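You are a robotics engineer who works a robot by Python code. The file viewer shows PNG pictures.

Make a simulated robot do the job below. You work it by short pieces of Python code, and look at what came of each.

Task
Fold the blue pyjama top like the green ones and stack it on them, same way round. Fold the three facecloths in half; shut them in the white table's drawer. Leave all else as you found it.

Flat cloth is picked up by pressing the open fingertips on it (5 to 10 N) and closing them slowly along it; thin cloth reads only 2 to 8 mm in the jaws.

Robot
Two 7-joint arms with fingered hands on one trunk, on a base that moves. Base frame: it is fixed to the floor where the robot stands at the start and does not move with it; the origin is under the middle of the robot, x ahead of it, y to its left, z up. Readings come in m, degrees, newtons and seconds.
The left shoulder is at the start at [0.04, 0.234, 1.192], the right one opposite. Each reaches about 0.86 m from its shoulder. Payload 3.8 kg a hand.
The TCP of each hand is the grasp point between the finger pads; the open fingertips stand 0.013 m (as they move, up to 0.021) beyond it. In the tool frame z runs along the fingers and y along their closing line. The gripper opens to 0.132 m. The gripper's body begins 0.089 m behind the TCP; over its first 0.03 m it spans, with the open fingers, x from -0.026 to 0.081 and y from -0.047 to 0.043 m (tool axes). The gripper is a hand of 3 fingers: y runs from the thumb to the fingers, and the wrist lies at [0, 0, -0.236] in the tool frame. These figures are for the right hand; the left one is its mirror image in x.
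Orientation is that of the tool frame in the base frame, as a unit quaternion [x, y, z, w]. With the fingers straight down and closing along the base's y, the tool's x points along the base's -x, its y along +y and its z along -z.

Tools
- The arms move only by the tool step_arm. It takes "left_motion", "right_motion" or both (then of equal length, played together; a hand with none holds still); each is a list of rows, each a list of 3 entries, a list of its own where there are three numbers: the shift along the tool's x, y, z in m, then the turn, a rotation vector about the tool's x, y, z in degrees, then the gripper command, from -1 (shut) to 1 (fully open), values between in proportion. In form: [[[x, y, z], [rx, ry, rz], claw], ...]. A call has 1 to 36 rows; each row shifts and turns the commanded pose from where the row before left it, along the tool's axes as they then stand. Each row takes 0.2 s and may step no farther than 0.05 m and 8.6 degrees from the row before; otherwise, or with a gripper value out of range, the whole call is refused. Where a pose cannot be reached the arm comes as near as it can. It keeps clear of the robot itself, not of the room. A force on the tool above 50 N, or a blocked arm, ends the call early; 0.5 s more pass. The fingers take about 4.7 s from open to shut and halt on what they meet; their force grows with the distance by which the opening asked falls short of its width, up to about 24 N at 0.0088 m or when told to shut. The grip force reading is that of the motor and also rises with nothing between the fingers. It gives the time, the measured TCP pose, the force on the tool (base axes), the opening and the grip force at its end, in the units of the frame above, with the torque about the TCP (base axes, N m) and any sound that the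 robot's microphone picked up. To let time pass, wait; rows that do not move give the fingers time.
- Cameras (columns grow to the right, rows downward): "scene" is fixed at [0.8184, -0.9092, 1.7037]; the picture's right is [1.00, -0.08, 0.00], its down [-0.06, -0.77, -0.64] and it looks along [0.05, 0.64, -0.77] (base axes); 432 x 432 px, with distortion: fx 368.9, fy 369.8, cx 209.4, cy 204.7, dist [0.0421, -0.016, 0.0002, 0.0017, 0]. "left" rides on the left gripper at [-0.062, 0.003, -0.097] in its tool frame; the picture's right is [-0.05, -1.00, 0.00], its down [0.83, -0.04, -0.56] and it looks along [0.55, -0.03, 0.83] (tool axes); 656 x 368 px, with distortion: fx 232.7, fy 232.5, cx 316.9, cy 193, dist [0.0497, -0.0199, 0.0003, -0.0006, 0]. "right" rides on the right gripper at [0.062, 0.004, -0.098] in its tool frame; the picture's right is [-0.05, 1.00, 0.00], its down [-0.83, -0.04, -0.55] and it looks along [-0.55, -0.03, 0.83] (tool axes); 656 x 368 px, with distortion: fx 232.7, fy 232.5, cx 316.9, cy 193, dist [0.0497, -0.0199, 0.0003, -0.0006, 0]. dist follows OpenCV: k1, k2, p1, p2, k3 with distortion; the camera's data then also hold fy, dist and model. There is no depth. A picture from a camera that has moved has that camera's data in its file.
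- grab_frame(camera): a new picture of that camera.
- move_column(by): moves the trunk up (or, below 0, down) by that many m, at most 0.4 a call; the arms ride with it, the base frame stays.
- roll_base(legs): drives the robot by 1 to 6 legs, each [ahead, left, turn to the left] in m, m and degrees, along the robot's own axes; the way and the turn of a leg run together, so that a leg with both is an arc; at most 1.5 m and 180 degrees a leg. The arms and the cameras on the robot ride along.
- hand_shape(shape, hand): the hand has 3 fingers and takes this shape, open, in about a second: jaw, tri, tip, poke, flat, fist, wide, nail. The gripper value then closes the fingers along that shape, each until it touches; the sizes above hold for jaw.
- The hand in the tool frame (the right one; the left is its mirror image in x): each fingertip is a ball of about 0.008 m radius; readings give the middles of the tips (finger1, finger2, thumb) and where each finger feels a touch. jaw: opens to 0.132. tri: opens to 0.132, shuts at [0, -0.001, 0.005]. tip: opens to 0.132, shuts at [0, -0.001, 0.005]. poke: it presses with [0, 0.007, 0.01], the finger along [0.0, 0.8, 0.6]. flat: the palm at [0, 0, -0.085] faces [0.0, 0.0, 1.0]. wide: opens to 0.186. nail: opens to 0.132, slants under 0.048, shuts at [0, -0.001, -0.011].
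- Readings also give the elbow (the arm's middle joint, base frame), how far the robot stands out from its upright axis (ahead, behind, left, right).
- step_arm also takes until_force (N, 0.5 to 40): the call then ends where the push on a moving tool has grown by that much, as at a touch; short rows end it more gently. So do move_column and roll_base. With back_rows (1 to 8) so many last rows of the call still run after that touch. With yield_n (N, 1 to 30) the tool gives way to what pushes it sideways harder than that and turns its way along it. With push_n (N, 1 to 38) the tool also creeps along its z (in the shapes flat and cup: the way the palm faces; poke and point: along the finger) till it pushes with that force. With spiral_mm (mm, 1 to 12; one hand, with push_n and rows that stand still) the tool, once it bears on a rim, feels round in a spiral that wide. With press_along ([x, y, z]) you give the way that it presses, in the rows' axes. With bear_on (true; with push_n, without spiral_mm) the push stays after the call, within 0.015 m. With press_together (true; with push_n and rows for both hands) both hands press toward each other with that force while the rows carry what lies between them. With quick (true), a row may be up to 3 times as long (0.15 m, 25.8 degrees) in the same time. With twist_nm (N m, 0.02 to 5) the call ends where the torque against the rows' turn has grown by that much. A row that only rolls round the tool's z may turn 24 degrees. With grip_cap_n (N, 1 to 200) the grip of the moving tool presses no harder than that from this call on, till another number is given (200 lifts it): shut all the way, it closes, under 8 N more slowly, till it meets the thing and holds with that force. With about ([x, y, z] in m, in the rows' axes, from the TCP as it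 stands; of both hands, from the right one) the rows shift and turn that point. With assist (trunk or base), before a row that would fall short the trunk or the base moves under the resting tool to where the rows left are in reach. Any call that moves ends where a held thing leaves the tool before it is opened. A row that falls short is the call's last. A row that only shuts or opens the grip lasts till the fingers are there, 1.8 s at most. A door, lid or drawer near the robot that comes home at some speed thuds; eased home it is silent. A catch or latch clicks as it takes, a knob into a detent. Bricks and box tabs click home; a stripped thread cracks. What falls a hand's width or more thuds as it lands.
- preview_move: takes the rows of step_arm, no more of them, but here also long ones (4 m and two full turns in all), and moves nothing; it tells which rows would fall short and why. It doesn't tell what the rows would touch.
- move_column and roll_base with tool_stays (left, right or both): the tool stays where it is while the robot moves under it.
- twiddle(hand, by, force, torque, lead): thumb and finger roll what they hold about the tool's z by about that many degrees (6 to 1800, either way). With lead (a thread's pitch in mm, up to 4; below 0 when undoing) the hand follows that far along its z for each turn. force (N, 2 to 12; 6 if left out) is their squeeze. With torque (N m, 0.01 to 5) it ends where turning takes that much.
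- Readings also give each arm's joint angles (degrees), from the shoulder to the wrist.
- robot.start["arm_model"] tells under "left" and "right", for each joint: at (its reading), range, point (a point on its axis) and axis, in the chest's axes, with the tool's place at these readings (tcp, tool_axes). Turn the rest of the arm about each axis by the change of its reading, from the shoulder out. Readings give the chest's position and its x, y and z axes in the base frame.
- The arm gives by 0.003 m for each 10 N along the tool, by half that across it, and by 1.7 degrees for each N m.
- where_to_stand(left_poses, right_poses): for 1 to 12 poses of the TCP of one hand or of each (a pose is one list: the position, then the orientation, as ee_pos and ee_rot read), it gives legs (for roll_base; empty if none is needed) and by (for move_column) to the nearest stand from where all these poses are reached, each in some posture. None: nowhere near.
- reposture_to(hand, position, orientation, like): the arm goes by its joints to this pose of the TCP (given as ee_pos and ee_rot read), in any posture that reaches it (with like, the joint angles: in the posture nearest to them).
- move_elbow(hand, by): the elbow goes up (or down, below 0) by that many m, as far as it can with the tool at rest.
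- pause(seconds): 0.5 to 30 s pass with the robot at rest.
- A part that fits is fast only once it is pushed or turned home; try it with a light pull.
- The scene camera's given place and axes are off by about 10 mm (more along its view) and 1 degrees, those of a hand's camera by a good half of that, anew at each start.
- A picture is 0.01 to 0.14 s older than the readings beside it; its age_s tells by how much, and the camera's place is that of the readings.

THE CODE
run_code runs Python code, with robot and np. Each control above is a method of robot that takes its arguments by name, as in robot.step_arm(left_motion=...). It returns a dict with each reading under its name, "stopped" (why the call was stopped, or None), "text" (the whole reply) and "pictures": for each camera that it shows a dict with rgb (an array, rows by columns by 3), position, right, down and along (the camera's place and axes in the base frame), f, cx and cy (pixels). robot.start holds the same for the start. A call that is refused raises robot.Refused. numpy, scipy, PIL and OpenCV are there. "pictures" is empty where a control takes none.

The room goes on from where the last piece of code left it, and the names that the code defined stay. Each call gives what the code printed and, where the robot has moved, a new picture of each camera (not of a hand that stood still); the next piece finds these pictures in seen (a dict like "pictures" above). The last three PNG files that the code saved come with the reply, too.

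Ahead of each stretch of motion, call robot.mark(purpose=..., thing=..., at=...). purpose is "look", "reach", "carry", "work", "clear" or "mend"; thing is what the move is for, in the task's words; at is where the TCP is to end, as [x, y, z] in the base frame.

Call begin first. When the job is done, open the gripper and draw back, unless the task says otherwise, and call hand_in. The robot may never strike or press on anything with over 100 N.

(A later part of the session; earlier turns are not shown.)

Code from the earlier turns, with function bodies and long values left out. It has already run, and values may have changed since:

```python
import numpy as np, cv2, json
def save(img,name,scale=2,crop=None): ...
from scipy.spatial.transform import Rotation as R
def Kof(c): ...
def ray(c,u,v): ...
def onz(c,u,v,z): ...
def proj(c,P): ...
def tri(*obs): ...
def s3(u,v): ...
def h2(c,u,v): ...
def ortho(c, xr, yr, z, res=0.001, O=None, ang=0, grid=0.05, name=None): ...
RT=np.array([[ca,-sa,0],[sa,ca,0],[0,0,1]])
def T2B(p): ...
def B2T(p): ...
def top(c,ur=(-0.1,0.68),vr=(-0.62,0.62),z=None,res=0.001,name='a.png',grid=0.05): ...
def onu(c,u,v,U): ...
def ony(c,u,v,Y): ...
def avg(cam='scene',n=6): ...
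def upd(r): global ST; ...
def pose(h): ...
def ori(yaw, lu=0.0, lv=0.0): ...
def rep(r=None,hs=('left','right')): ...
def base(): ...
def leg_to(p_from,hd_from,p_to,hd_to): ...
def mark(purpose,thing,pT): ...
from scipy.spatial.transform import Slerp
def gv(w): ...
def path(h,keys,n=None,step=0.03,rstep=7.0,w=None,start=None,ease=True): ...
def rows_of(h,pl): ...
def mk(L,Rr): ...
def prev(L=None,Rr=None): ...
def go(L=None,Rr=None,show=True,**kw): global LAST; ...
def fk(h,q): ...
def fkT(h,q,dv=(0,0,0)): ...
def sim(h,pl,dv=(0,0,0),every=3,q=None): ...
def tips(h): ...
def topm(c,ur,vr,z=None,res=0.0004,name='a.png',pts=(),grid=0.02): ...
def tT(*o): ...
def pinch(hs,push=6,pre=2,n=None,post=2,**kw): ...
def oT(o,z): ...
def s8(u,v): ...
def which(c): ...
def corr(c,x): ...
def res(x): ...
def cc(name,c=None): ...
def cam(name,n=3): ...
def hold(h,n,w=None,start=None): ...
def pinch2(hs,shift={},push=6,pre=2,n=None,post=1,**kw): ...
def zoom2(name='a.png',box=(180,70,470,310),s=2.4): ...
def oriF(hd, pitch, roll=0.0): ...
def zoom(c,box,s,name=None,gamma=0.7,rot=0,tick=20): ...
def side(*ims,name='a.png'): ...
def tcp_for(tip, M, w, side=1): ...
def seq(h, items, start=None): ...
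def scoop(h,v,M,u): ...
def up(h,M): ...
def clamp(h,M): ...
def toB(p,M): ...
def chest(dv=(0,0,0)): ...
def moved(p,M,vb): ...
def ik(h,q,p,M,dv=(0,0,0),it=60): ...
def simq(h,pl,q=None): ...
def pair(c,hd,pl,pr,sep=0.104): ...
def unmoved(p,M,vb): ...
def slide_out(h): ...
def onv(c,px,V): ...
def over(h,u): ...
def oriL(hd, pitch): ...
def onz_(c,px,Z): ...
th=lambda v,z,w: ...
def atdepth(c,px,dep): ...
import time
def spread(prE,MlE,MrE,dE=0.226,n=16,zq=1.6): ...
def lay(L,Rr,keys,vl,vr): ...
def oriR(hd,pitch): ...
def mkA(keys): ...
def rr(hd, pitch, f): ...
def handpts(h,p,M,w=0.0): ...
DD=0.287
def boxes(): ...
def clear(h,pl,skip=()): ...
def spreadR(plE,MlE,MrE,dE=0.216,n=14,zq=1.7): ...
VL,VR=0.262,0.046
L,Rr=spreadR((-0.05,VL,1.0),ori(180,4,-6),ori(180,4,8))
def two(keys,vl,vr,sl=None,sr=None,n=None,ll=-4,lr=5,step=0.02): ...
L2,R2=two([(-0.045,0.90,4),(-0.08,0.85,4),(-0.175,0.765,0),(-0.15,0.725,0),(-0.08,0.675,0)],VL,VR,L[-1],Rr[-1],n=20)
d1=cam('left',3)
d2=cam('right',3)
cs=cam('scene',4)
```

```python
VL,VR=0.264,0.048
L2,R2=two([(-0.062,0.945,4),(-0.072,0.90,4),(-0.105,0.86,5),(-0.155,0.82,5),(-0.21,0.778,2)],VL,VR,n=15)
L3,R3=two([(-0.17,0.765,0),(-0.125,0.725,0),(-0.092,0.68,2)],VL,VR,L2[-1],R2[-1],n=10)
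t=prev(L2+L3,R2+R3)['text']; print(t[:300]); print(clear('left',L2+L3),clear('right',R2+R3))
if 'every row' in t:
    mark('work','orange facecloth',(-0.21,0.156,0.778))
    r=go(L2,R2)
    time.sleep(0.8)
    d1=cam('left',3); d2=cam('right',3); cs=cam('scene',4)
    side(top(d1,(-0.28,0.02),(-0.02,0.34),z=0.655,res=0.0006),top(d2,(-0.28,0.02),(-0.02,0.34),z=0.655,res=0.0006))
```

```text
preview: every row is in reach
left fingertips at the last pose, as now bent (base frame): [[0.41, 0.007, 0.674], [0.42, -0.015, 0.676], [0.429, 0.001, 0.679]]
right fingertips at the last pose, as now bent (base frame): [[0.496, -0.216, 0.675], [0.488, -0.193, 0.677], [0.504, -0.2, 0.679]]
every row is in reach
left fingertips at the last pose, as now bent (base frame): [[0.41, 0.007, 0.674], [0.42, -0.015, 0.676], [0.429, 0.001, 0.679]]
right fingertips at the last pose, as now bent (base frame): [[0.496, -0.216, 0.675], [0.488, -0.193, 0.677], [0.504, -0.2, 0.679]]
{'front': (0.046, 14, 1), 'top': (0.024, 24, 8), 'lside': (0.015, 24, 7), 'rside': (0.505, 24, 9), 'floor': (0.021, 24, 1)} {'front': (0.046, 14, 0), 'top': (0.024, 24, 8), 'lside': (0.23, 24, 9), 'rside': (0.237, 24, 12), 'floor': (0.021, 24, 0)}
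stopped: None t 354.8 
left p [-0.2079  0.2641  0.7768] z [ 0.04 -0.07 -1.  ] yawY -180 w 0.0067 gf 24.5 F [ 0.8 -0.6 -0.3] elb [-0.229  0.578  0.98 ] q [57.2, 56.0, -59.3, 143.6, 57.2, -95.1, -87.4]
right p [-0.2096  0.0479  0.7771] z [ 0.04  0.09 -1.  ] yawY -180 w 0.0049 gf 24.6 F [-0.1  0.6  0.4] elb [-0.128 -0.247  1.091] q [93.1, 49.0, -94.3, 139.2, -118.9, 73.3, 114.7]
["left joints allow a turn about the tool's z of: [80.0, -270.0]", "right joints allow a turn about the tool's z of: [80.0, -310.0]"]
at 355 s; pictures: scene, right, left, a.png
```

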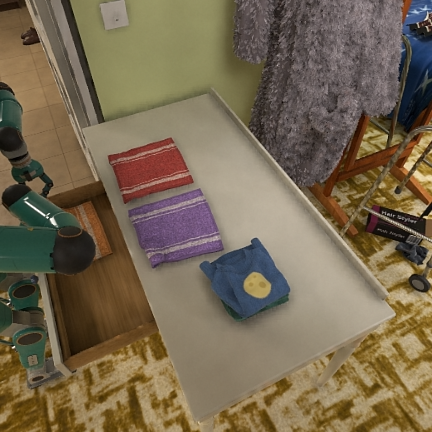

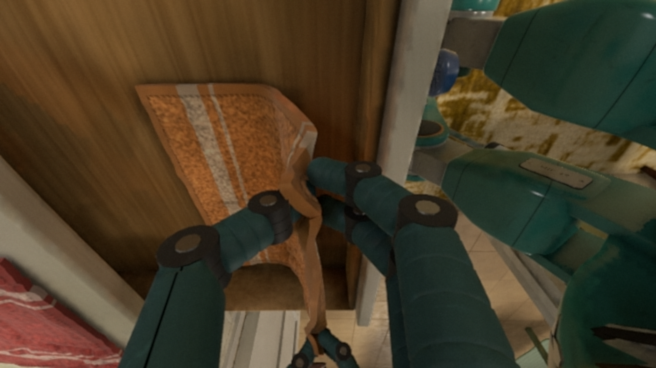

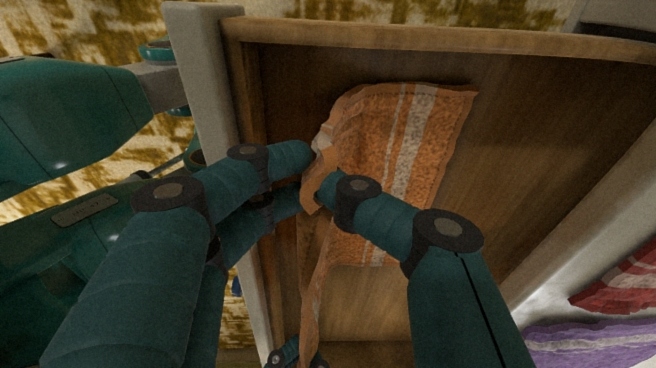

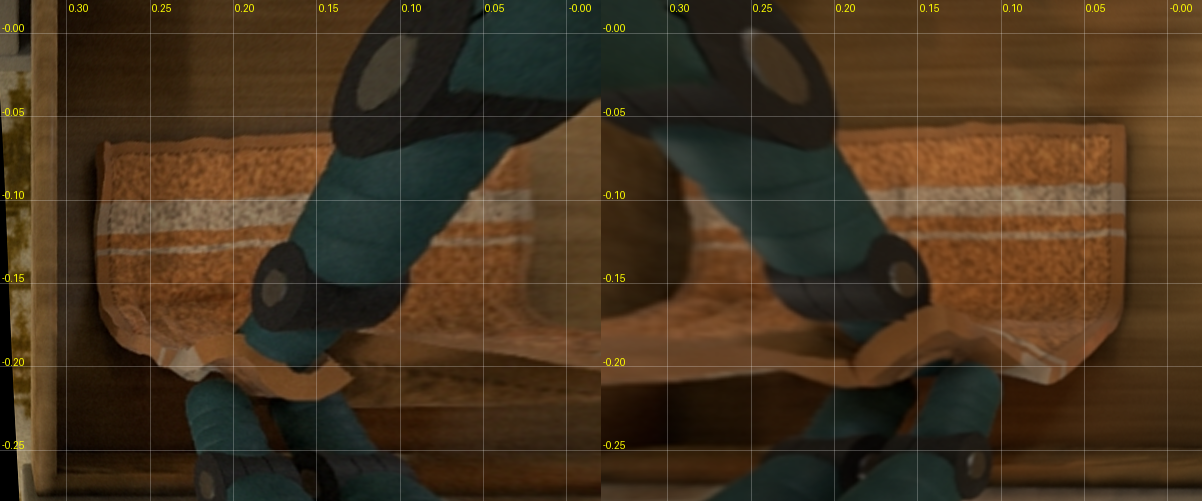

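```python
kl=[((-0.175,0.264,0.765),ori(180,3,-3)),((-0.128,0.263,0.725),ori(180,8,-2)),((-0.098,0.262,0.692),ori(180,11,0)),((-0.088,0.262,0.680),ori(180,12,0))]
kr=[((-0.172,0.047,0.765),ori(182,3,4)),((-0.122,0.046,0.725),ori(182,8,3)),((-0.089,0.045,0.692),ori(182,11,2)),((-0.079,0.045,0.680),ori(182,12,2))]
L3=path('left',kl,n=12); R3=path('right',kr,n=12)
def boxes():
    return {'front':((-DD+0.001,-0.32,0.625),(-DD+0.034,0.335,0.731)),'top':((-0.015,-0.57,0.73),(0.57,0.59,0.762)),'lside':((-DD,0.308,0.63),(0,0.322,0.716)),'rside':((-DD,-0.29,0.63),(0,-0.275,0.716)),'floor':((-DD,-0.29,0.62),(0.2,0.32,0.652))}
t=prev(L3,R3)['text']; print(t[:100]); print(clear('left',L3),clear('right',R3))
if 'every row' in t:
    mark('work','orange facecloth',(-0.084,0.154,0.68))
    r=go(L3,R3)
    time.sleep(0.5)
    d1=cam('left',4); d2=cam('right',4); cs=cam('scene',4)
    side(zoom(d1,(100,40,480,280),2.2,None,0.55),zoom(d2,(180,40,560,280),2.2,None,0.55))
```

```text
preview: every row is in reach
left fingertips at the last pose, as now bent (base frame): [[0.414, 0.006, 0.675], [0.423, -0.016, 0.675], [0.431, 0.0, 0.681]]
right fingertips at the last pose, as now bent (base frame): [[0.51, -0.214, 0.675], [0.501, -0.192, 0.675], [0.516, -0.199, 0.68]]
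every row is in reach
left fingertips at the last pose, as now bent (base frame): [[0.414, 0.006, 0.
{'front': (0.05, 0, 1), 'top': (0.027, 11, 8), 'lside': (0.021, 11, 7), 'rside': (0.496, 11, 9), 'floor': (0.013, 11, 0)} {'front': (0.049, 0, 0), 'top': (0.018, 11, 8), 'lside': (0.23, 11, 9), 'rside': (0.24, 11, 12), 'floor': (0.013, 11, 0)}
stopped: None t 358.2 
left p [-0.0882  0.2614  0.681 ] z [ 0.21 -0.   -0.98] yawY 180 w 0.0067 gf 24.1 F [ 0.  -0.2 -0.1] elb [-0.216  0.547  0.954] q [58.4, 48.9, -66.8, 117.9, 40.6, -83.3, -100.3]
right p [-0.0796  0.0449  0.6798] z [ 0.21  0.03 -0.98] yawY -178 w 0.0041 gf 24.2 F [-0.4  0.   0.2] elb [-0.127 -0.227  1.051] q [88.5, 43.4, -99.6, 112.5, -129.8, 64.4, 100.0]
["left joints allow a turn about the tool's z of: [130.0, -250.0]", "right joints allow a turn about the tool's z of: [120.0, -320.0]"]
at 358 s; pictures: scene, right, left, a.png
```

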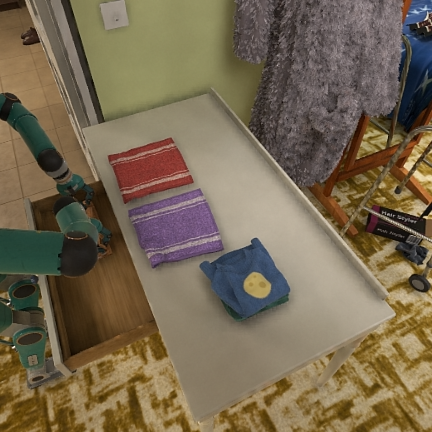

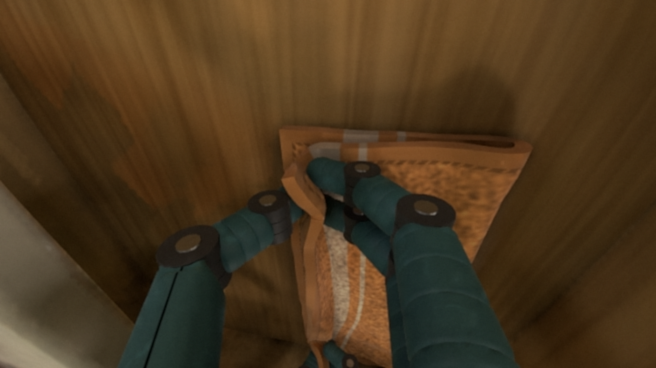

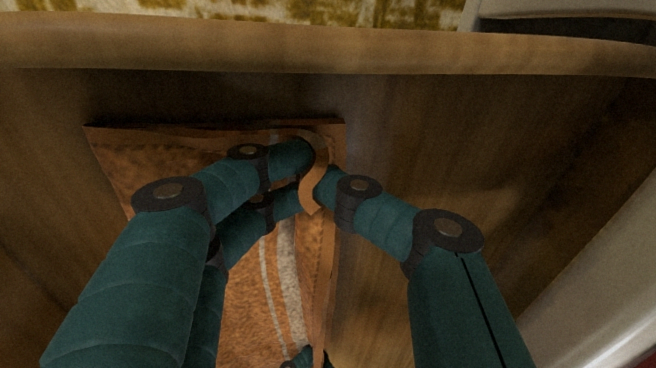

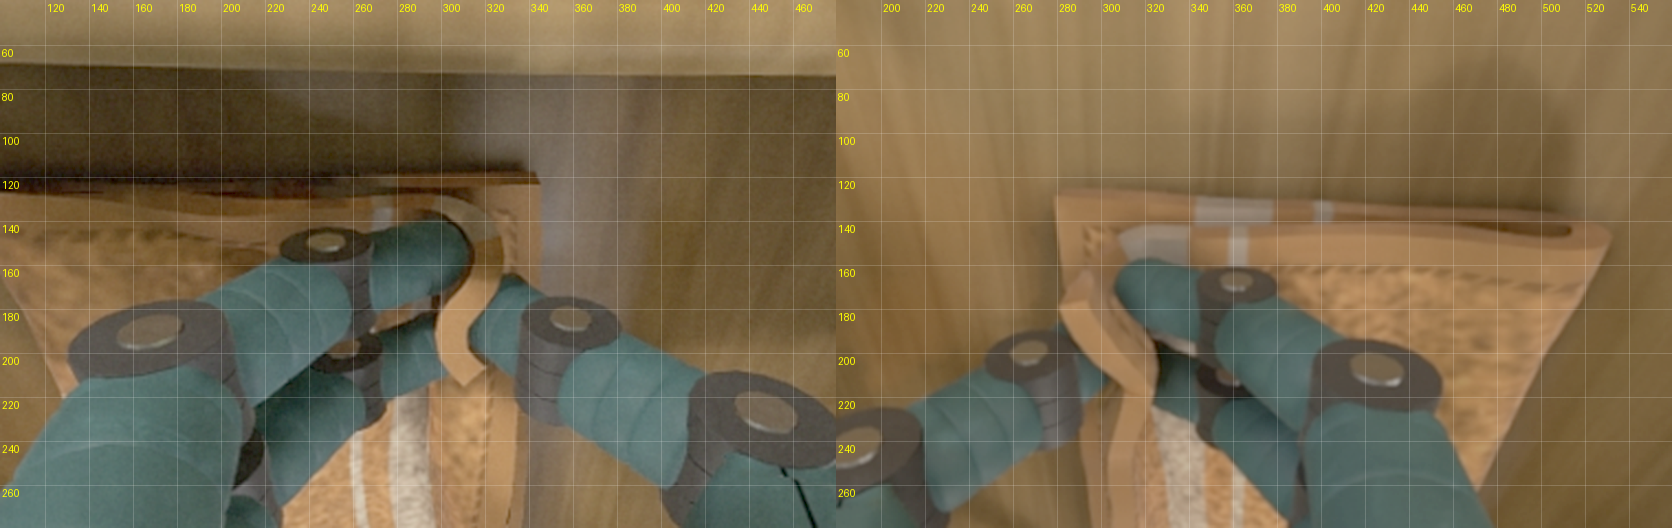

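```python
print('R top thin',oT((d2,362,148),0.664),'bottom thin',oT((d2,401,136),0.656),'bottom corner',oT((d2,280,129),0.657),'fold',oT((d2,532,146),0.66))
print('L top thin',oT((d1,273,136),0.665),'bottom corner',oT((d1,345,124),0.657),'fold',oT((d1,84,126),0.66))
zoom(d1,(70,100,370,180),5,'a.png',0.45,tick=10)
```

```text
R top thin [-0.1026  0.0281  0.664 ] bottom thin [-0.1214  0.0238  0.656 ] bottom corner [-0.0575  0.0236  0.657 ] fold [-0.1772  0.0236  0.66  ]
L top thin [-0.107  0.28   0.665] bottom corner [-0.0693  0.2819  0.657 ] fold [-0.1809  0.285   0.66  ]
at 358 s; pictures: a.png
```

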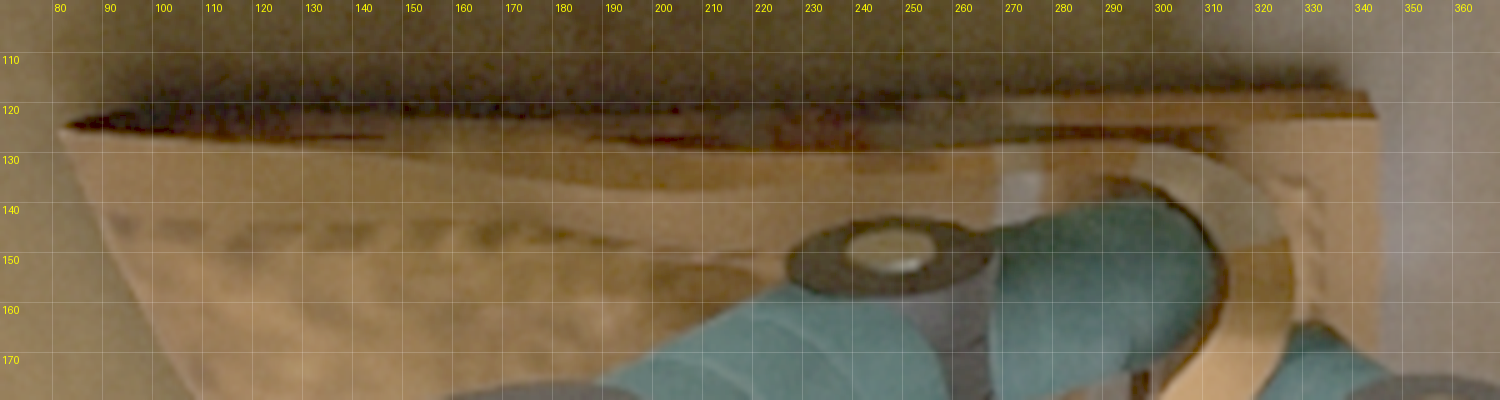

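```python
def back(ut,v,yaw,lv):
    return [((ut+0.002,v,0.705),ori(yaw,10,lv)),((ut-0.028,v,0.73),ori(yaw,6,lv)),((ut-0.014,v,0.702),ori(yaw,4,lv)),((ut,v,0.683),ori(yaw,3,lv))]
L3=path('left',back(-0.111,0.263,180,0),n=10); R3=path('right',back(-0.097,0.043,182,2),n=10)
t=prev(L3,R3)['text']; print(t[:100]); print(clear('left',L3),clear('right',R3))
if 'every row' in t:
    mark('mend','orange facecloth',(-0.104,0.153,0.683))
    r=go(L3,R3)
    time.sleep(0.5)
    d1=cam('left',4); d2=cam('right',4)
    side(zoom(d1,(80,90,380,200),2.8,None,0.5),zoom(d2,(240,90,540,200),2.8,None,0.55))
```

```text
preview: every row is in reach
left fingertips at the last pose, as now bent (base frame): [[0.391, -0.001, 0.678], [0.4, -0.023, 0.678], [0.409, -0.007, 0.682]]
right fingertips at the last pose, as now bent (base frame): [[0.494, -0.223, 0.679], [0.485, -0.201, 0.679], [0.501, -0.207, 0.682]]
every row is in reach
left fingertips at the last pose, as now bent (base frame): [[0.391, -0.001, 0
{'front': (0.066, 5, 6), 'top': (0.03, 0, 8), 'lside': (0.022, 9, 4), 'rside': (0.496, 0, 9), 'floor': (0.018, 9, 0)} {'front': (0.077, 4, 7), 'top': (0.02, 0, 8), 'lside': (0.232, 0, 9), 'rside': (0.239, 9, 12), 'floor': (0.017, 9, 0)}
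stopped: None t 360.6 
left p [-0.1112  0.2623  0.683 ] z [ 0.06 -0.   -1.  ] yawY -180 w 0.0064 gf 23.8 F [ 0.5 -0.5  0.5] elb [-0.214  0.546  0.957] q [59.0, 49.0, -65.2, 116.6, 50.7, -85.1, -102.3]
right p [-0.0968  0.043   0.6829] z [ 0.06  0.04 -1.  ] yawY -178 w 0.0041 gf 23.8 F [-0.3  0.6  0.3] elb [-0.125 -0.229  1.061] q [89.8, 44.2, -99.0, 110.4, -117.1, 61.8, 92.2]
["left joints allow a turn about the tool's z of: [120.0, -340.0]", "right joints allow a turn about the tool's z of: [130.0, -290.0]"]
at 361 s; pictures: scene, right, left, a.png
```

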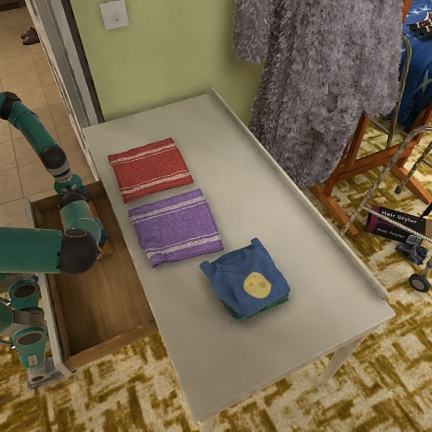

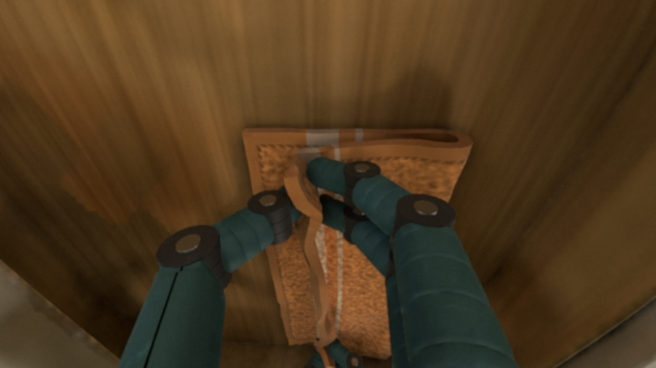

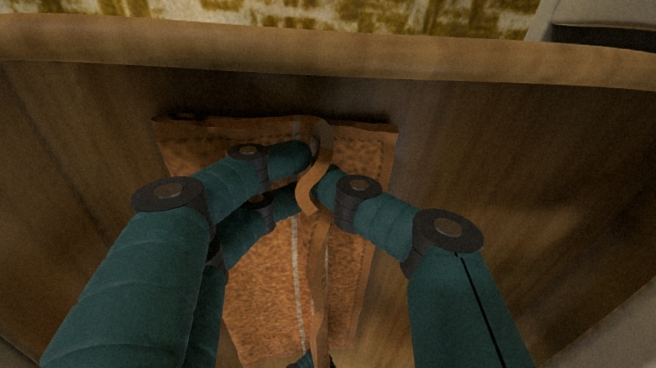

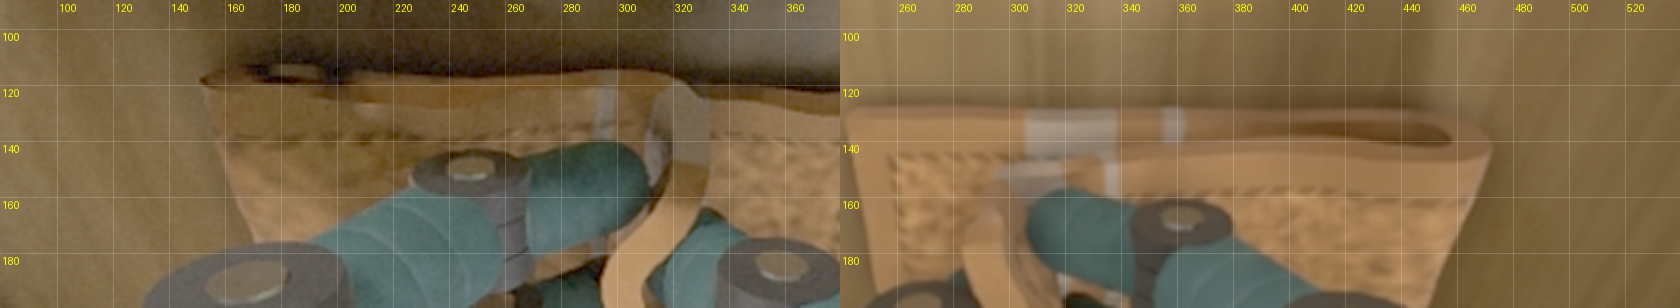

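```python
print('R top thin',oT((d2,336,150),0.665),'bottom thin',oT((d2,359,134),0.656),'bottom corner',oT((d2,243,131),0.657),'fold',oT((d2,472,142),0.661))
print('L top thin',oT((d1,296,127),0.665),'bottom corner',oT((d1,398,131),0.657),'fold',oT((d1,151,119),0.661))
```

```text
R top thin [-0.1089  0.0301  0.665 ] bottom thin [-0.1215  0.0245  0.656 ] bottom corner [-0.0575  0.0234  0.657 ] fold [-0.1801  0.0266  0.661 ]
L top thin [-0.1218  0.2832  0.665 ] bottom corner [-0.0675  0.2797  0.657 ] fold [-0.1889  0.2833  0.661 ]
at 361 s; pictures: none, as the robot has not moved
```

```python
pl,Ml=pose('left'); pr,Mr=pose('right')
mark('clear','orange facecloth',(-0.10,0.153,0.80))
def rel(h,p,M,du,dv=0):
    return seq(h,[(p+[du,dv,0.003],M,None,2),(p+[du,dv,0.003],M,0.02,3),(p+[du+0.002,dv,0.012],M,0.04,4),(p+[du+0.006,dv,0.05],M,0.044,2),(p+[du+0.022,dv,0.115],ori(180,8,0),0.044,3)])
L=rel('left',pl,Ml,-0.010,-0.001); Rr=rel('right',pr,Mr,-0.013,-0.002)
t=prev(L,Rr)['text']; print(t[:100]); print(clear('left',L),clear('right',Rr))
if 'every row' in t:
    r=go(L,Rr)
    time.sleep(0.6)
    d1=cam('left',4); d2=cam('right',4)
    side(top(d1,(-0.28,0.02),(-0.02,0.34),z=0.661,res=0.0006),top(d2,(-0.28,0.02),(-0.02,0.34),z=0.661,res=0.0006))
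```

```text
preview: every row is in reach
left fingertips at the last pose, as now bent (base frame): [[0.403, 0.002, 0.792], [0.413, -0.02, 0.792], [0.421, -0.004, 0.797]]
right fingertips at the last pose, as now bent (base frame): [[0.503, -0.221, 0.793], [0.495, -0.198, 0.793], [0.511, -0.205, 0.798]]
every row is in reach
left fingertips at the last pose, as now bent (base frame): [[0.403, 0.002, 0.
{'front': (0.064, 8, 7), 'top': (0.037, 9, 8), 'lside': (0.023, 0, 4), 'rside': (0.497, 5, 9), 'floor': (0.019, 0, 1)} {'front': (0.075, 8, 7), 'top': (0.026, 9, 8), 'lside': (0.235, 0, 9), 'rside': (0.237, 1, 12), 'floor': (0.019, 0, 0)}
stopped: None t 364.3 
left p [-0.1002  0.2612  0.7976] z [ 0.13  0.01 -0.99] yawY -180 w 0.0435 gf 0.0 F [ 0.4 -0.1 -0.3] elb [-0.189  0.552  1.005] q [67.3, 53.1, -57.1, 128.7, 60.2, -96.8, -96.3]
right p [-0.088   0.041   0.7983] z [ 0.14 -0.   -0.99] yawY 180 w 0.0432 gf 0.1 F [-0.3 -0.4  0. ] elb [-0.121 -0.24   1.133] q [100.9, 50.2, -92.8, 122.5, -109.3, 72.6, 98.5]
["left joints allow a turn about the tool's z of: [80.0, -280.0]", "right joints allow a turn about the tool's z of: [80.0, -280.0]"]
at 364 s; pictures: scene, right, left, a.png
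```

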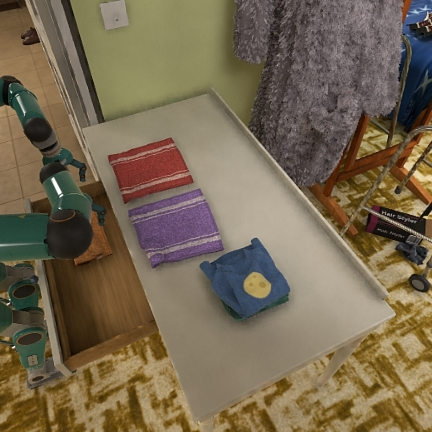

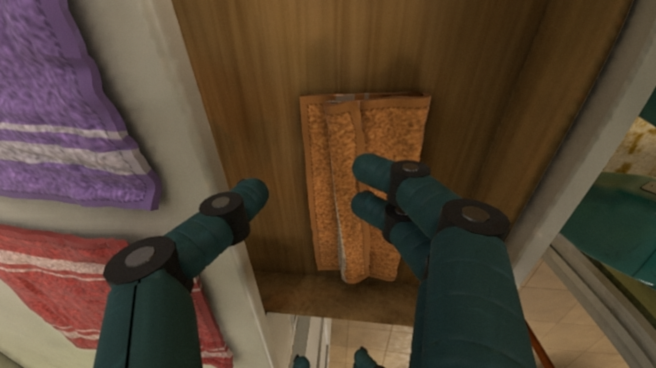

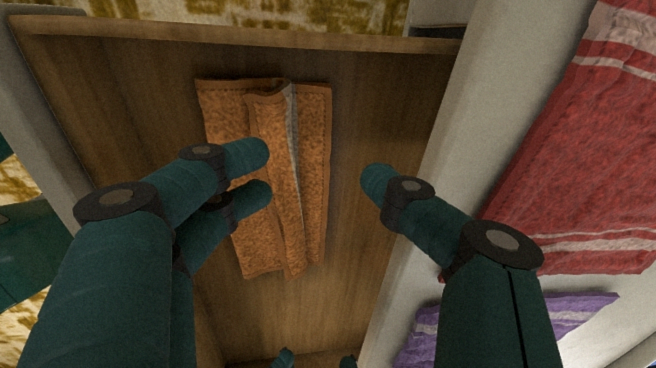

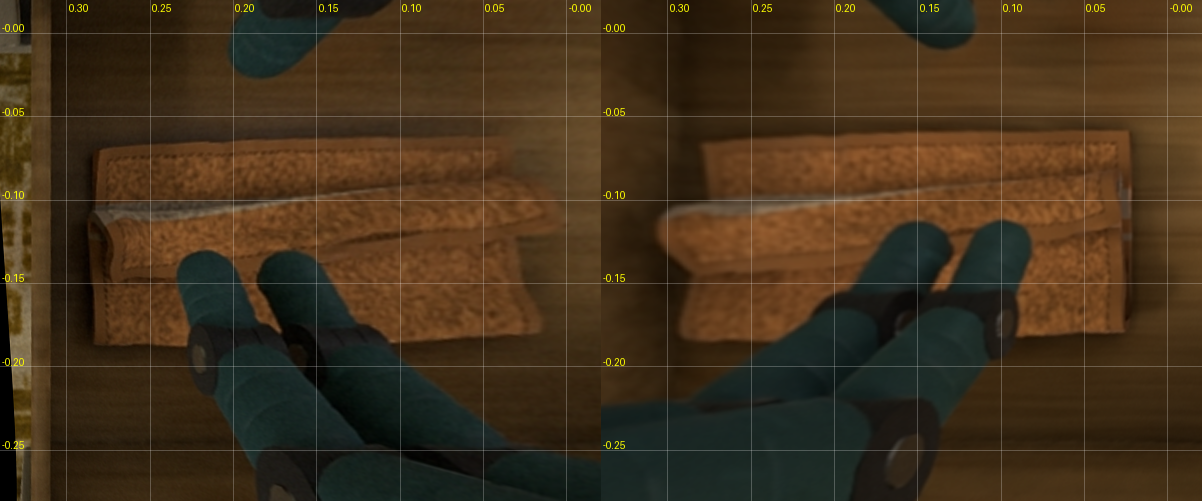

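```python
side(zoom(d1,(185,65,345,145),5,None,0.5,tick=10),zoom(d2,(290,80,440,155),5,None,0.55,tick=10))
side(zoom(d1,(230,220,340,290),6,None,0.5,tick=10),zoom(d2,(305,220,415,290),6,None,0.55,tick=10),name='b.png')
```

```text
at 364 s; pictures: a.png, b.png
```

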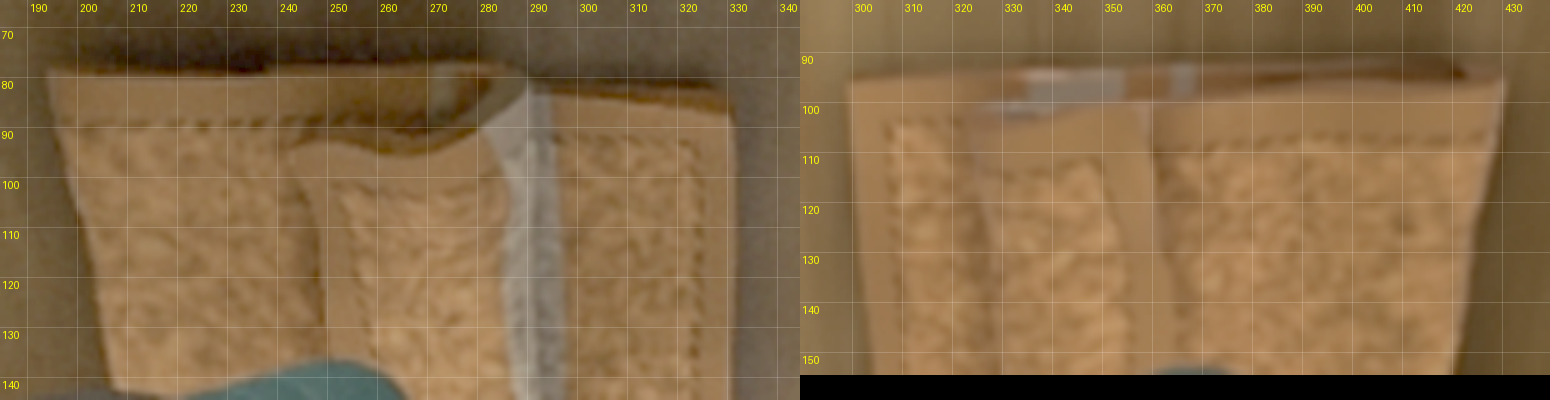

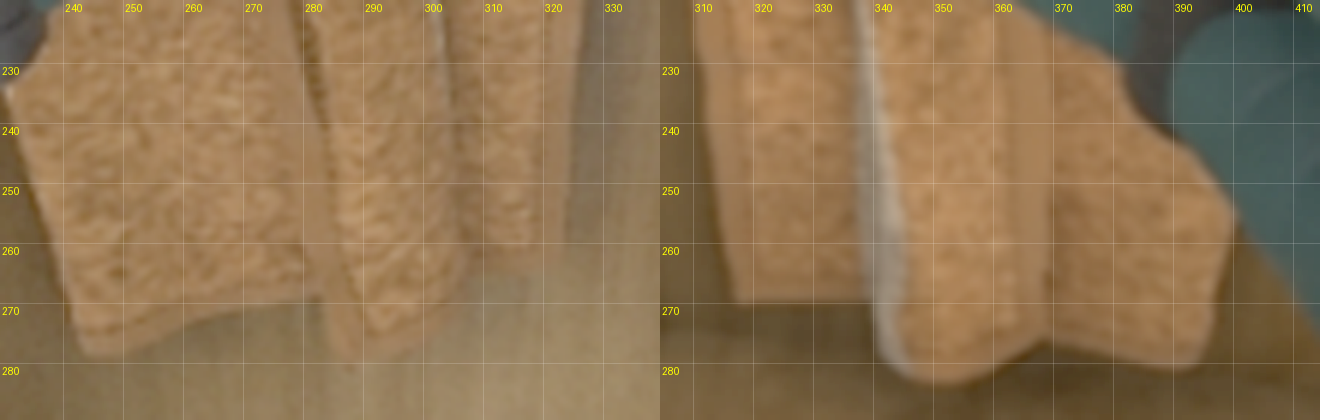

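```python
Ms=ori(180,18,0)
def stroke(h,u0,u1,v,z=0.6805):
    p,M=pose(h)
    A=seq(h,[((0.5*(p[0]+u0)-0.008,v,0.755),ori(180,10,0),0.022,3),((u0-0.004,v,0.705),ori(180,12,0),0.004,3),((u0,v,z+0.002),ori(180,14,0),0.0,2)])
    A+=seq(h,[((u0+0.02,v,z),ori(180,15,0),0.0,2),((u1,v,z+0.001),Ms,0.0,7),((u1+0.003,v,0.70),Ms,0.0,1),((u1,v,0.75),ori(180,16,0),0.01,2),((u1+0.01,v,0.80),ori(180,14,0),0.03,2)],start=A[-1])
    return A
L=stroke('left',-0.166,-0.074,0.254); Rr=stroke('right',-0.150,-0.068,0.052)
t=prev(L,Rr)['text']; print(t[:100]); print(len(L),clear('left',L),clear('right',Rr))
if 'every row' in t:
    mark('mend','orange facecloth',(-0.07,0.153,0.682))
    r=go(L,Rr)
    time.sleep(0.6)
    d1=cam('left',4); d2=cam('right',4)
    side(top(d1,(-0.28,0.02),(-0.02,0.34),z=0.661,res=0.0006),top(d2,(-0.28,0.02),(-0.02,0.34),z=0.661,res=0.0006))
```

```text
preview: every row is in reach
left fingertips at the last pose, as now bent (base frame): [[0.422, 0.002, 0.788], [0.431, -0.021, 0.788], [0.482, 0.011, 0.804]]
right fingertips at the last pose, as now bent (base frame): [[0.507, -0.207, 0.787], [0.499, -0.185, 0.787], [0.558, -0.175, 0.804]]
every row is in reach
left fingertips at the last pose, as now bent (base frame): [[0.422, 0.002, 0.
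22 {'front': (0.016, 6, 6), 'top': (0.016, 17, 8), 'lside': (0.029, 7, 7), 'rside': (0.488, 16, 9), 'floor': (0.014, 13, 0)} {'front': (0.032, 6, 6), 'top': (0.01, 17, 8), 'lside': (0.219, 14, 9), 'rside': (0.25, 16, 12), 'floor': (0.014, 13, 0)}
stopped: None t 369.1 
left p [-0.0636  0.2544  0.8007] z [ 0.25 -0.   -0.97] yawY 180 w 0.029 gf 0.1 F [-0.  -0.1 -0.9] elb [-0.181  0.547  1.011] q [69.4, 52.6, -59.1, 126.4, 54.0, -94.0, -97.3]
right p [-0.0581  0.0525  0.8005] z [ 0.24  0.   -0.97] yawY -180 w 0.0287 gf 0.0 F [-0.8 -0.5  0.1] elb [-0.115 -0.226  1.139] q [103.0, 48.1, -95.0, 120.4, -114.9, 71.6, 100.8]
["left joints allow a turn about the tool's z of: [80.0, -290.0]", "right joints allow a turn about the tool's z of: [100.0, -300.0]"]
at 369 s; pictures: scene, right, left, a.png
```

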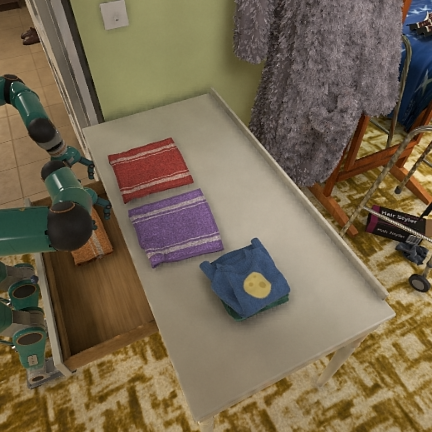

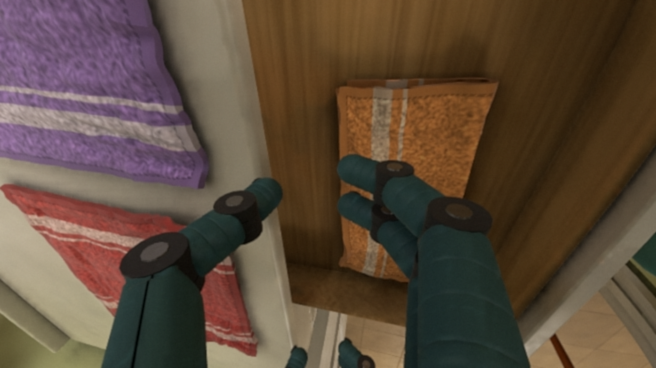

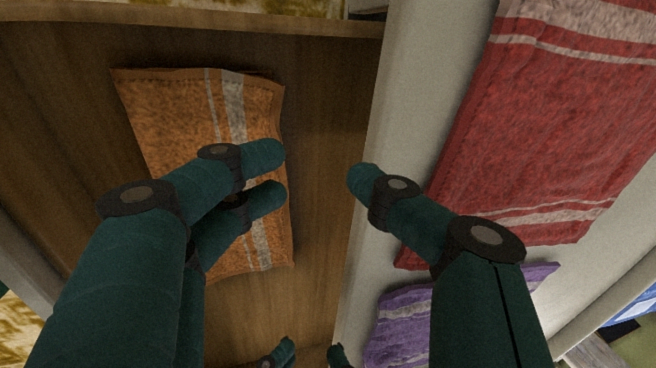

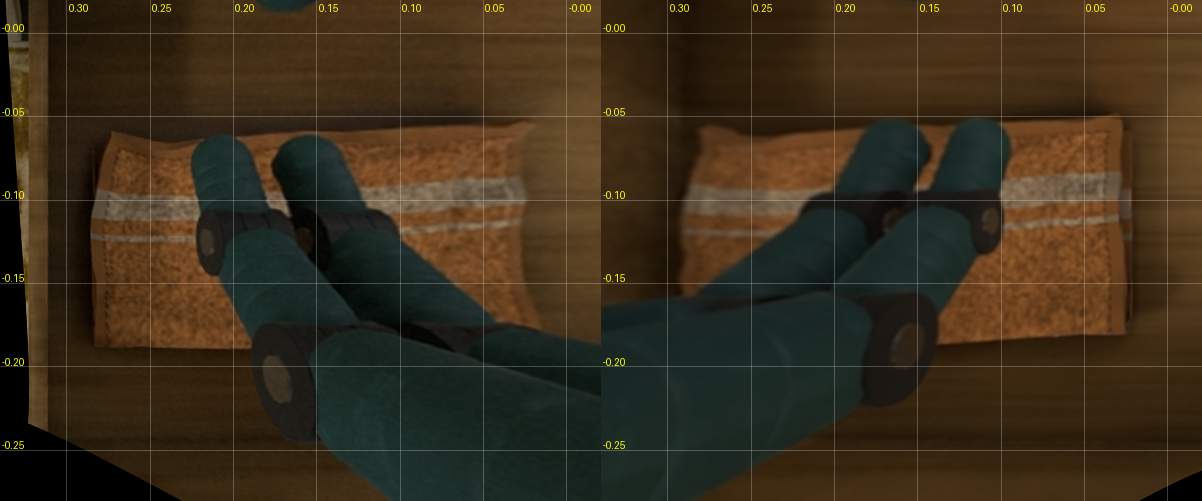

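```python
def reachmid(pL,pR,yaw,lvL,lvR,w=0.045,lu=0,zpre=0.83):
    kl=[((0.0,0.5*(pose('left')[0][1]+pL[1]),0.845),ori(yaw,8,lvL/2)),((pL[0]-0.02,pL[1],zpre+0.01),ori(yaw,lu+2,lvL)),((pL[0],pL[1],zpre),ori(yaw,lu,lvL))]
    kr=[((0.0,0.5*(pose('right')[0][1]+pR[1]),0.845),ori(yaw,8,lvR/2)),((pR[0]-0.02,pR[1],zpre+0.01),ori(yaw,lu+2,lvR)),((pR[0],pR[1],zpre),ori(yaw,lu,lvR))]
    L=path('left',kl,w=w); Rr=path('right',kr,n=len(L),w=w); return L,Rr
for lvR in (5,12,20):
    L,Rr=reachmid((0.173,0.34),(0.165,0.152),178,0,lvR)
    L2=seq('left',[((0.173,0.34,0.775),None,None,2)],L[-1]); R2=seq('right',[((0.165,0.152,0.775),None,None,2)],Rr[-1])
    print(lvR,len(L),prev(L+L2,Rr+R2)['text'].split('\n')[0][:330])
def P7(p,M): return [float(x) for x in T2B(np.array(p))]+[float(x) for x in R.from_matrix(RT@M).as_quat()]
print(robot.where_to_stand(left_poses=[P7((0.173,0.34,0.775),ori(178))],right_poses=[P7((0.165,0.152,0.775),ori(178,0,6))])['text'])
print(robot.where_to_stand(left_poses=[P7((0.16,0.05,0.775),ori(175,0,-6))],right_poses=[P7((0.15,-0.15,0.775),ori(175,0,0))])['text'])
```

```text
preview: right hand would fall short: row 11, 12, 13 (row 11: the arm is stretched; short by 0.01 m and 1.0 degrees; the last pose is in reach with the trunk moved by -0.05 m; with assist the robot looks for a place from which the rows are in reach)
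left fingertips at the last pose, as now bent (base frame): [[0.618, 0.168, 0.768], [0.627, 0.145, 0.768], [0.667, 0.171, 0.769]]
right fingertips at the last pose, as now bent (base frame): [[0.685, -0.033, 0.768], [0.677, -0.01, 0.771], [0.725, -0.007, 0.771]]
5 11 right hand would fall short: row 11, 12, 13 (row 11: the arm is stretched; short by 0.01 m and 1.0 degrees; the last pose is in reach with the trunk moved by -0.05 m; with assist the robot looks for a place from which the rows are in reach)
preview: right hand would fall short: row 12, 13 (row 12: the arm is stretched; short by 0.027 m and 0.0 degrees; the last pose is in reach with the trunk moved by -0.05 m; with assist the robot looks for a place from which the rows are in reach)
left fingertips at the last pose, as now bent (base frame): [[0.618, 0.168, 0.768], [0.627, 0.145, 0.768], [0.667, 0.171, 0.769]]
right fingertips at the last pose, as now bent (base frame): [[0.684, -0.032, 0.766], [0.677, -0.01, 0.772], [0.725, -0.006, 0.77]]
12 11 right hand would fall short: row 12, 13 (row 12: the arm is stretched; short by 0.027 m and 0.0 degrees; the last pose is in reach with the trunk moved by -0.05 m; with assist the robot looks for a place from which the rows are in reach)
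preview: right hand would fall short: row 13 (row 13: the arm is stretched; short by 0.009 m and 0.0 degrees; the last pose is in reach with the trunk moved by -0.15 m; with assist the robot looks for a place from which the rows are in reach)
left fingertips at the last pose, as now bent (base frame): [[0.618, 0.168, 0.768], [0.627, 0.145, 0.768], [0.667, 0.171, 0.769]]
right fingertips at the last pose, as now bent (base frame): [[0.684, -0.031, 0.765], [0.677, -0.01, 0.774], [0.725, -0.005, 0.771]]
20 11 right hand would fall short: row 13 (row 13: the arm is stretched; short by 0.009 m and 0.0 degrees; the last pose is in reach with the trunk moved by -0.15 m; with assist the robot looks for a place from which the rows are in reach)
legs: [[0.15, 0.075, 0.0]]
by: 0.0
legs: [[0.15, -0.075, 0.0]]
by: 0.0
at 369 s; pictures: scene
```

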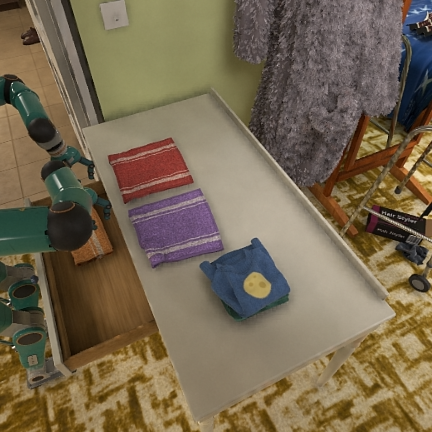

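```python
b,h=base()
mark('reach','red facecloth',(0.169,0.246,0.78))
r=upd(robot.roll_base(legs=[leg_to(b,h,(-0.435,0.158),0.0)])); rep(r,['left','right']); print(base())
L,Rr=reachmid((0.173,0.338),(0.165,0.152),178,-3,6,w=0.046,zpre=0.84)
L2=seq('left',[((0.173,0.338,0.775),None,None,2)],L[-1]); R2=seq('right',[((0.165,0.152,0.775),None,None,2)],Rr[-1])
t=prev(L+L2,Rr+R2)['text']; print(t[:200]); sim('left',L+L2,every=3)
```

```text
stopped: None t 370.4 
left p [-0.0163  0.2875  0.7994] z [ 0.24 -0.   -0.97] yawY -180 w 0.0293 gf 0.0 F [0.1 0.2 0.3] elb [-0.135  0.58   1.01 ] q [69.4, 52.5, -59.0, 126.0, 54.3, -93.9, -97.5]
right p [-0.0104  0.0859  0.7994] z [ 0.24 -0.   -0.97] yawY -180 w 0.0293 gf 0.0 F [-0.3 -0.1  0.2] elb [-0.067 -0.193  1.138] q [102.9, 48.0, -95.0, 120.4, -115.0, 71.6, 100.8]
(array([-0.4396,  0.156 ]), 0.10000000000000142)
preview: every row is in reach
left fingertips at the last pose, as now bent (base frame): [[0.618, 0.166, 0.77], [0.626, 0.143, 0.771], [0.666, 0.169, 0.772]]
right fingertips at the last pose, as now bent (base frame): [[0.684, -0.033, 0.768], [0.676, -0.01, 0.772], [0.725, -0.007, 0.772]]
every row is in reach
left fingertips at the last pose, as now bent (base frame): [[0.618, 0.166, 0.77], [0.626, 0.143, 0.771], [0.666, 0.169, 0.772]]
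right fingertips at the last pose, as now bent (b
0 [-0.01  0.29  0.81] err 0.000 elb [-0.13  0.59  1.02] wr [-0.07  0.3   1.04] [ 70.  54. -57. 126.  58. -94. -99.]
3 [0.02 0.32 0.85] err 0.000 elb [-0.13  0.6   1.05] wr [-0.01  0.33  1.08] [  74.   58.  -52.  117.   72.  -93. -112.]
6 [0.11 0.34 0.85] err 0.000 elb [-0.1   0.56  1.06] wr [0.1  0.35 1.09] [  80.   53.  -52.   92.   75.  -92. -129.]
9 [0.17 0.34 0.84] err 0.000 elb [-0.08  0.51  1.06] wr [0.17 0.35 1.08] [  86.   44.  -54.   67.   76.  -92. -143.]
11 [0.17 0.34 0.78] err 0.000 elb [-0.08  0.5   1.03] wr [0.17 0.35 1.01] [  82.   41.  -56.   63.   73.  -86. -146.]
at 370 s; pictures: scene, right, left
```

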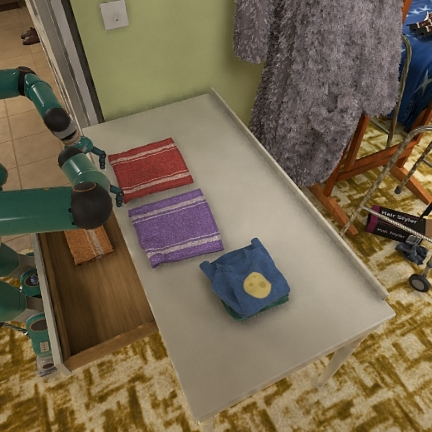

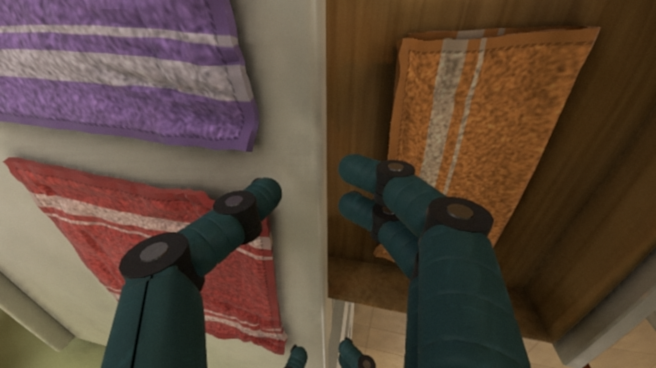

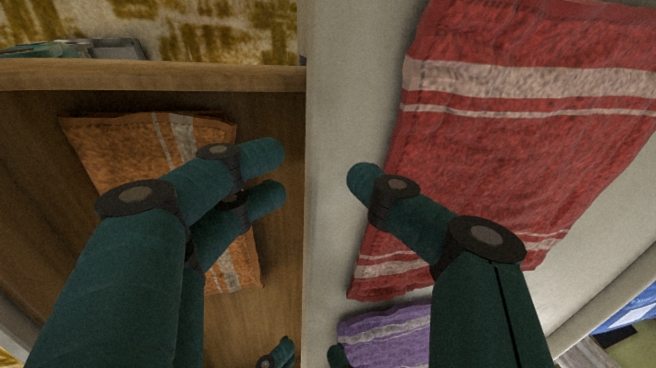

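```python
r=go(L,Rr)
time.sleep(0.4)
d1=cam('left',4); d2=cam('right',4)
side(top(d1,(-0.02,0.34),(0.06,0.42),z=0.765,res=0.0006),top(d2,(-0.02,0.34),(0.06,0.42),z=0.765,res=0.0006))
print(tips('left'),tips('right'))
```

```text
stopped: None t 372.8 
left p [0.1728 0.3384 0.8411] z [ 0.   -0.05 -1.  ] yawY 178 w 0.0452 gf 0.1 F [ 0.3  0.2 -0.3] elb [-0.077  0.512  1.064] q [86.2, 43.7, -53.8, 67.5, 75.9, -92.3, -143.2]
right p [0.1646 0.1513 0.8401] z [-0.    0.11 -0.99] yawY 178 w 0.0449 gf 0.0 F [-0.2  0.1  0.4] elb [-0.046 -0.081  1.12 ] q [104.6, 27.7, -82.0, 56.0, -83.3, 76.5, 51.5]
["left joints allow a turn about the tool's z of: [30.0, -330.0]", "right joints allow a turn about the tool's z of: [120.0, -220.0]"]
[[0.1422 0.3509 0.8355]
 [0.1413 0.3273 0.8373]
 [0.2044 0.3372 0.8374]] [[0.1339 0.141  0.8331]
 [0.1344 0.1652 0.8362]
 [0.1963 0.1505 0.8356]]
at 373 s; pictures: scene, right, left, a.png
```

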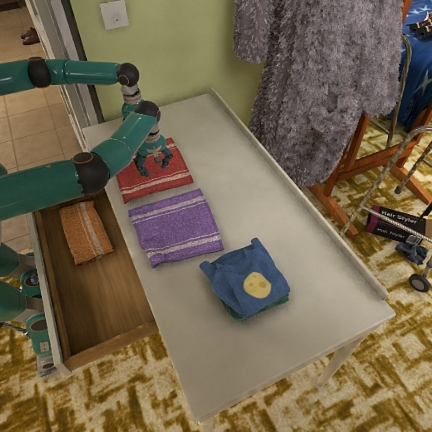

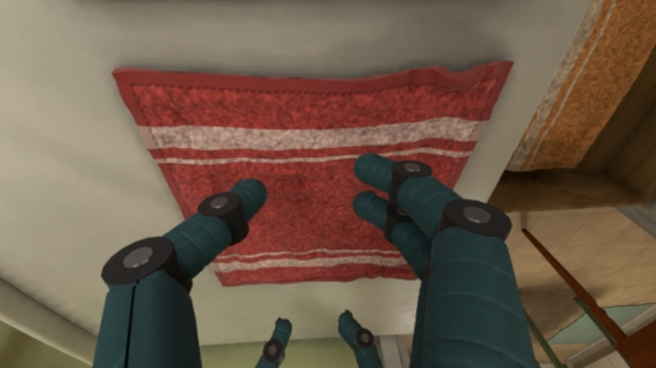

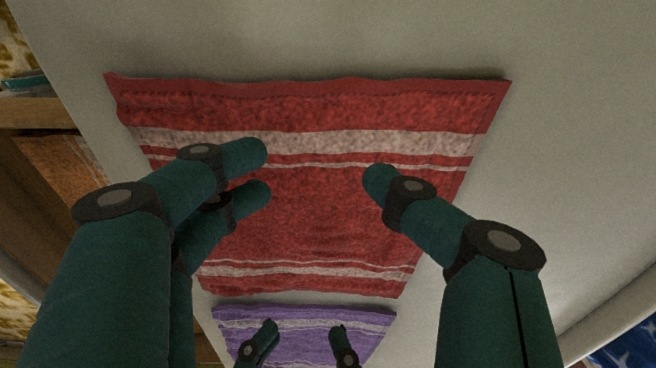

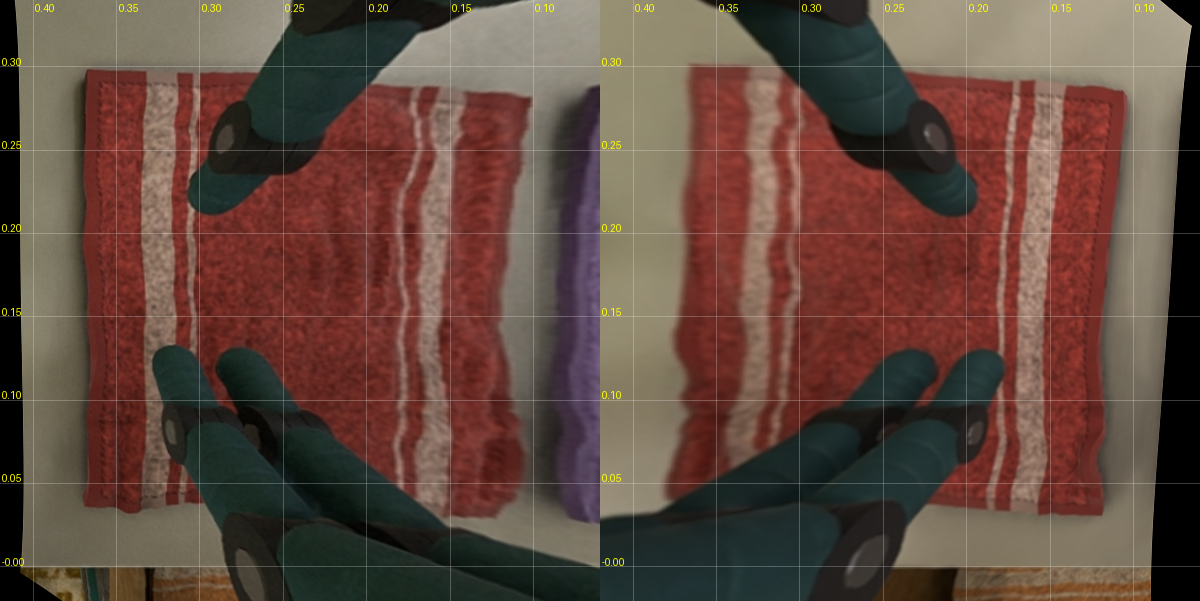

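```python
L=seq('left',[((0.168,0.339,0.80),ori(178,0,0),0.038,2),((0.167,0.339,0.782),None,0.036,2)])
Rr=seq('right',[((0.1612,0.145,0.80),ori(178,0,2),0.038,2),((0.1605,0.144,0.782),None,0.036,2)])
t=prev(L,Rr)['text']; print(t[:100])
if 'every row' in t:
    r=go(L,Rr)
    r=pinch2(['left','right'],push=6,pre=3,post=1)
    d1=cam('left',3); d2=cam('right',3)
    side(zoom(d1,(120,40,520,300),2.2,None,0.7),zoom(d2,(120,40,520,300),2.2,None,0.7))
```

```text
preview: every row is in reach
left fingertips at the last pose, as now bent (base frame): [[0.605, 0.162, 0.777], [0.612, 0.139, 0.777], [0.668, 0.17, 0.778]]
right fingertips at the last pose, as now bent (base frame): [[0.675, -0.044, 0.776], [0.668, -0.022, 0.778], [0.731, -0.013, 0.778]]
every row is in reach
left fingertips at the last pose, as now bent (base frame): [[0.605, 0.162, 0.
stopped: None t 374.1 
left p [0.1668 0.3379 0.782 ] z [ 0. -0. -1.] yawY 178 w 0.0357 gf 0.1 F [ 0.4  0.  -0.2] elb [-0.082  0.504  1.037] q [82.4, 40.7, -56.6, 65.7, 71.5, -88.0, -142.9]
right p [0.1606 0.1447 0.7825] z [ 0.    0.04 -1.  ] yawY 178 w 0.0351 gf 0.0 F [-0.1  0.3  0.7] elb [-0.049 -0.065  1.091] q [101.1, 23.6, -85.3, 51.9, -86.6, 73.9, 51.3]
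["left joints allow a turn about the tool's z of: [30.0, -360.0]", "right joints allow a turn about the tool's z of: [120.0, -220.0]"]
stopped: None t 378.9 
left p [0.1672 0.3377 0.7762] z [ 0. -0. -1.] yawY 178 w 0.0093 gf 24.7 F [ 0.5 -0.1  4.9] elb [-0.082  0.503  1.034] q [82.1, 40.2, -56.7, 64.9, 71.1, -87.3, -143.2]
right p [0.1606 0.145  0.7751] z [ 0.    0.04 -1.  ] yawY 178 w 0.0084 gf 23.9 F [0.2 0.  5. ] elb [-0.051 -0.062  1.086] q [100.5, 22.8, -85.5, 50.6, -86.9, 73.3, 50.7]
["left joints allow a turn about the tool's z of: [30.0, -360.0]", "right joints allow a turn about the tool's z of: [120.0, -220.0]"]
at 379 s; pictures: scene, right, left, a.png
```

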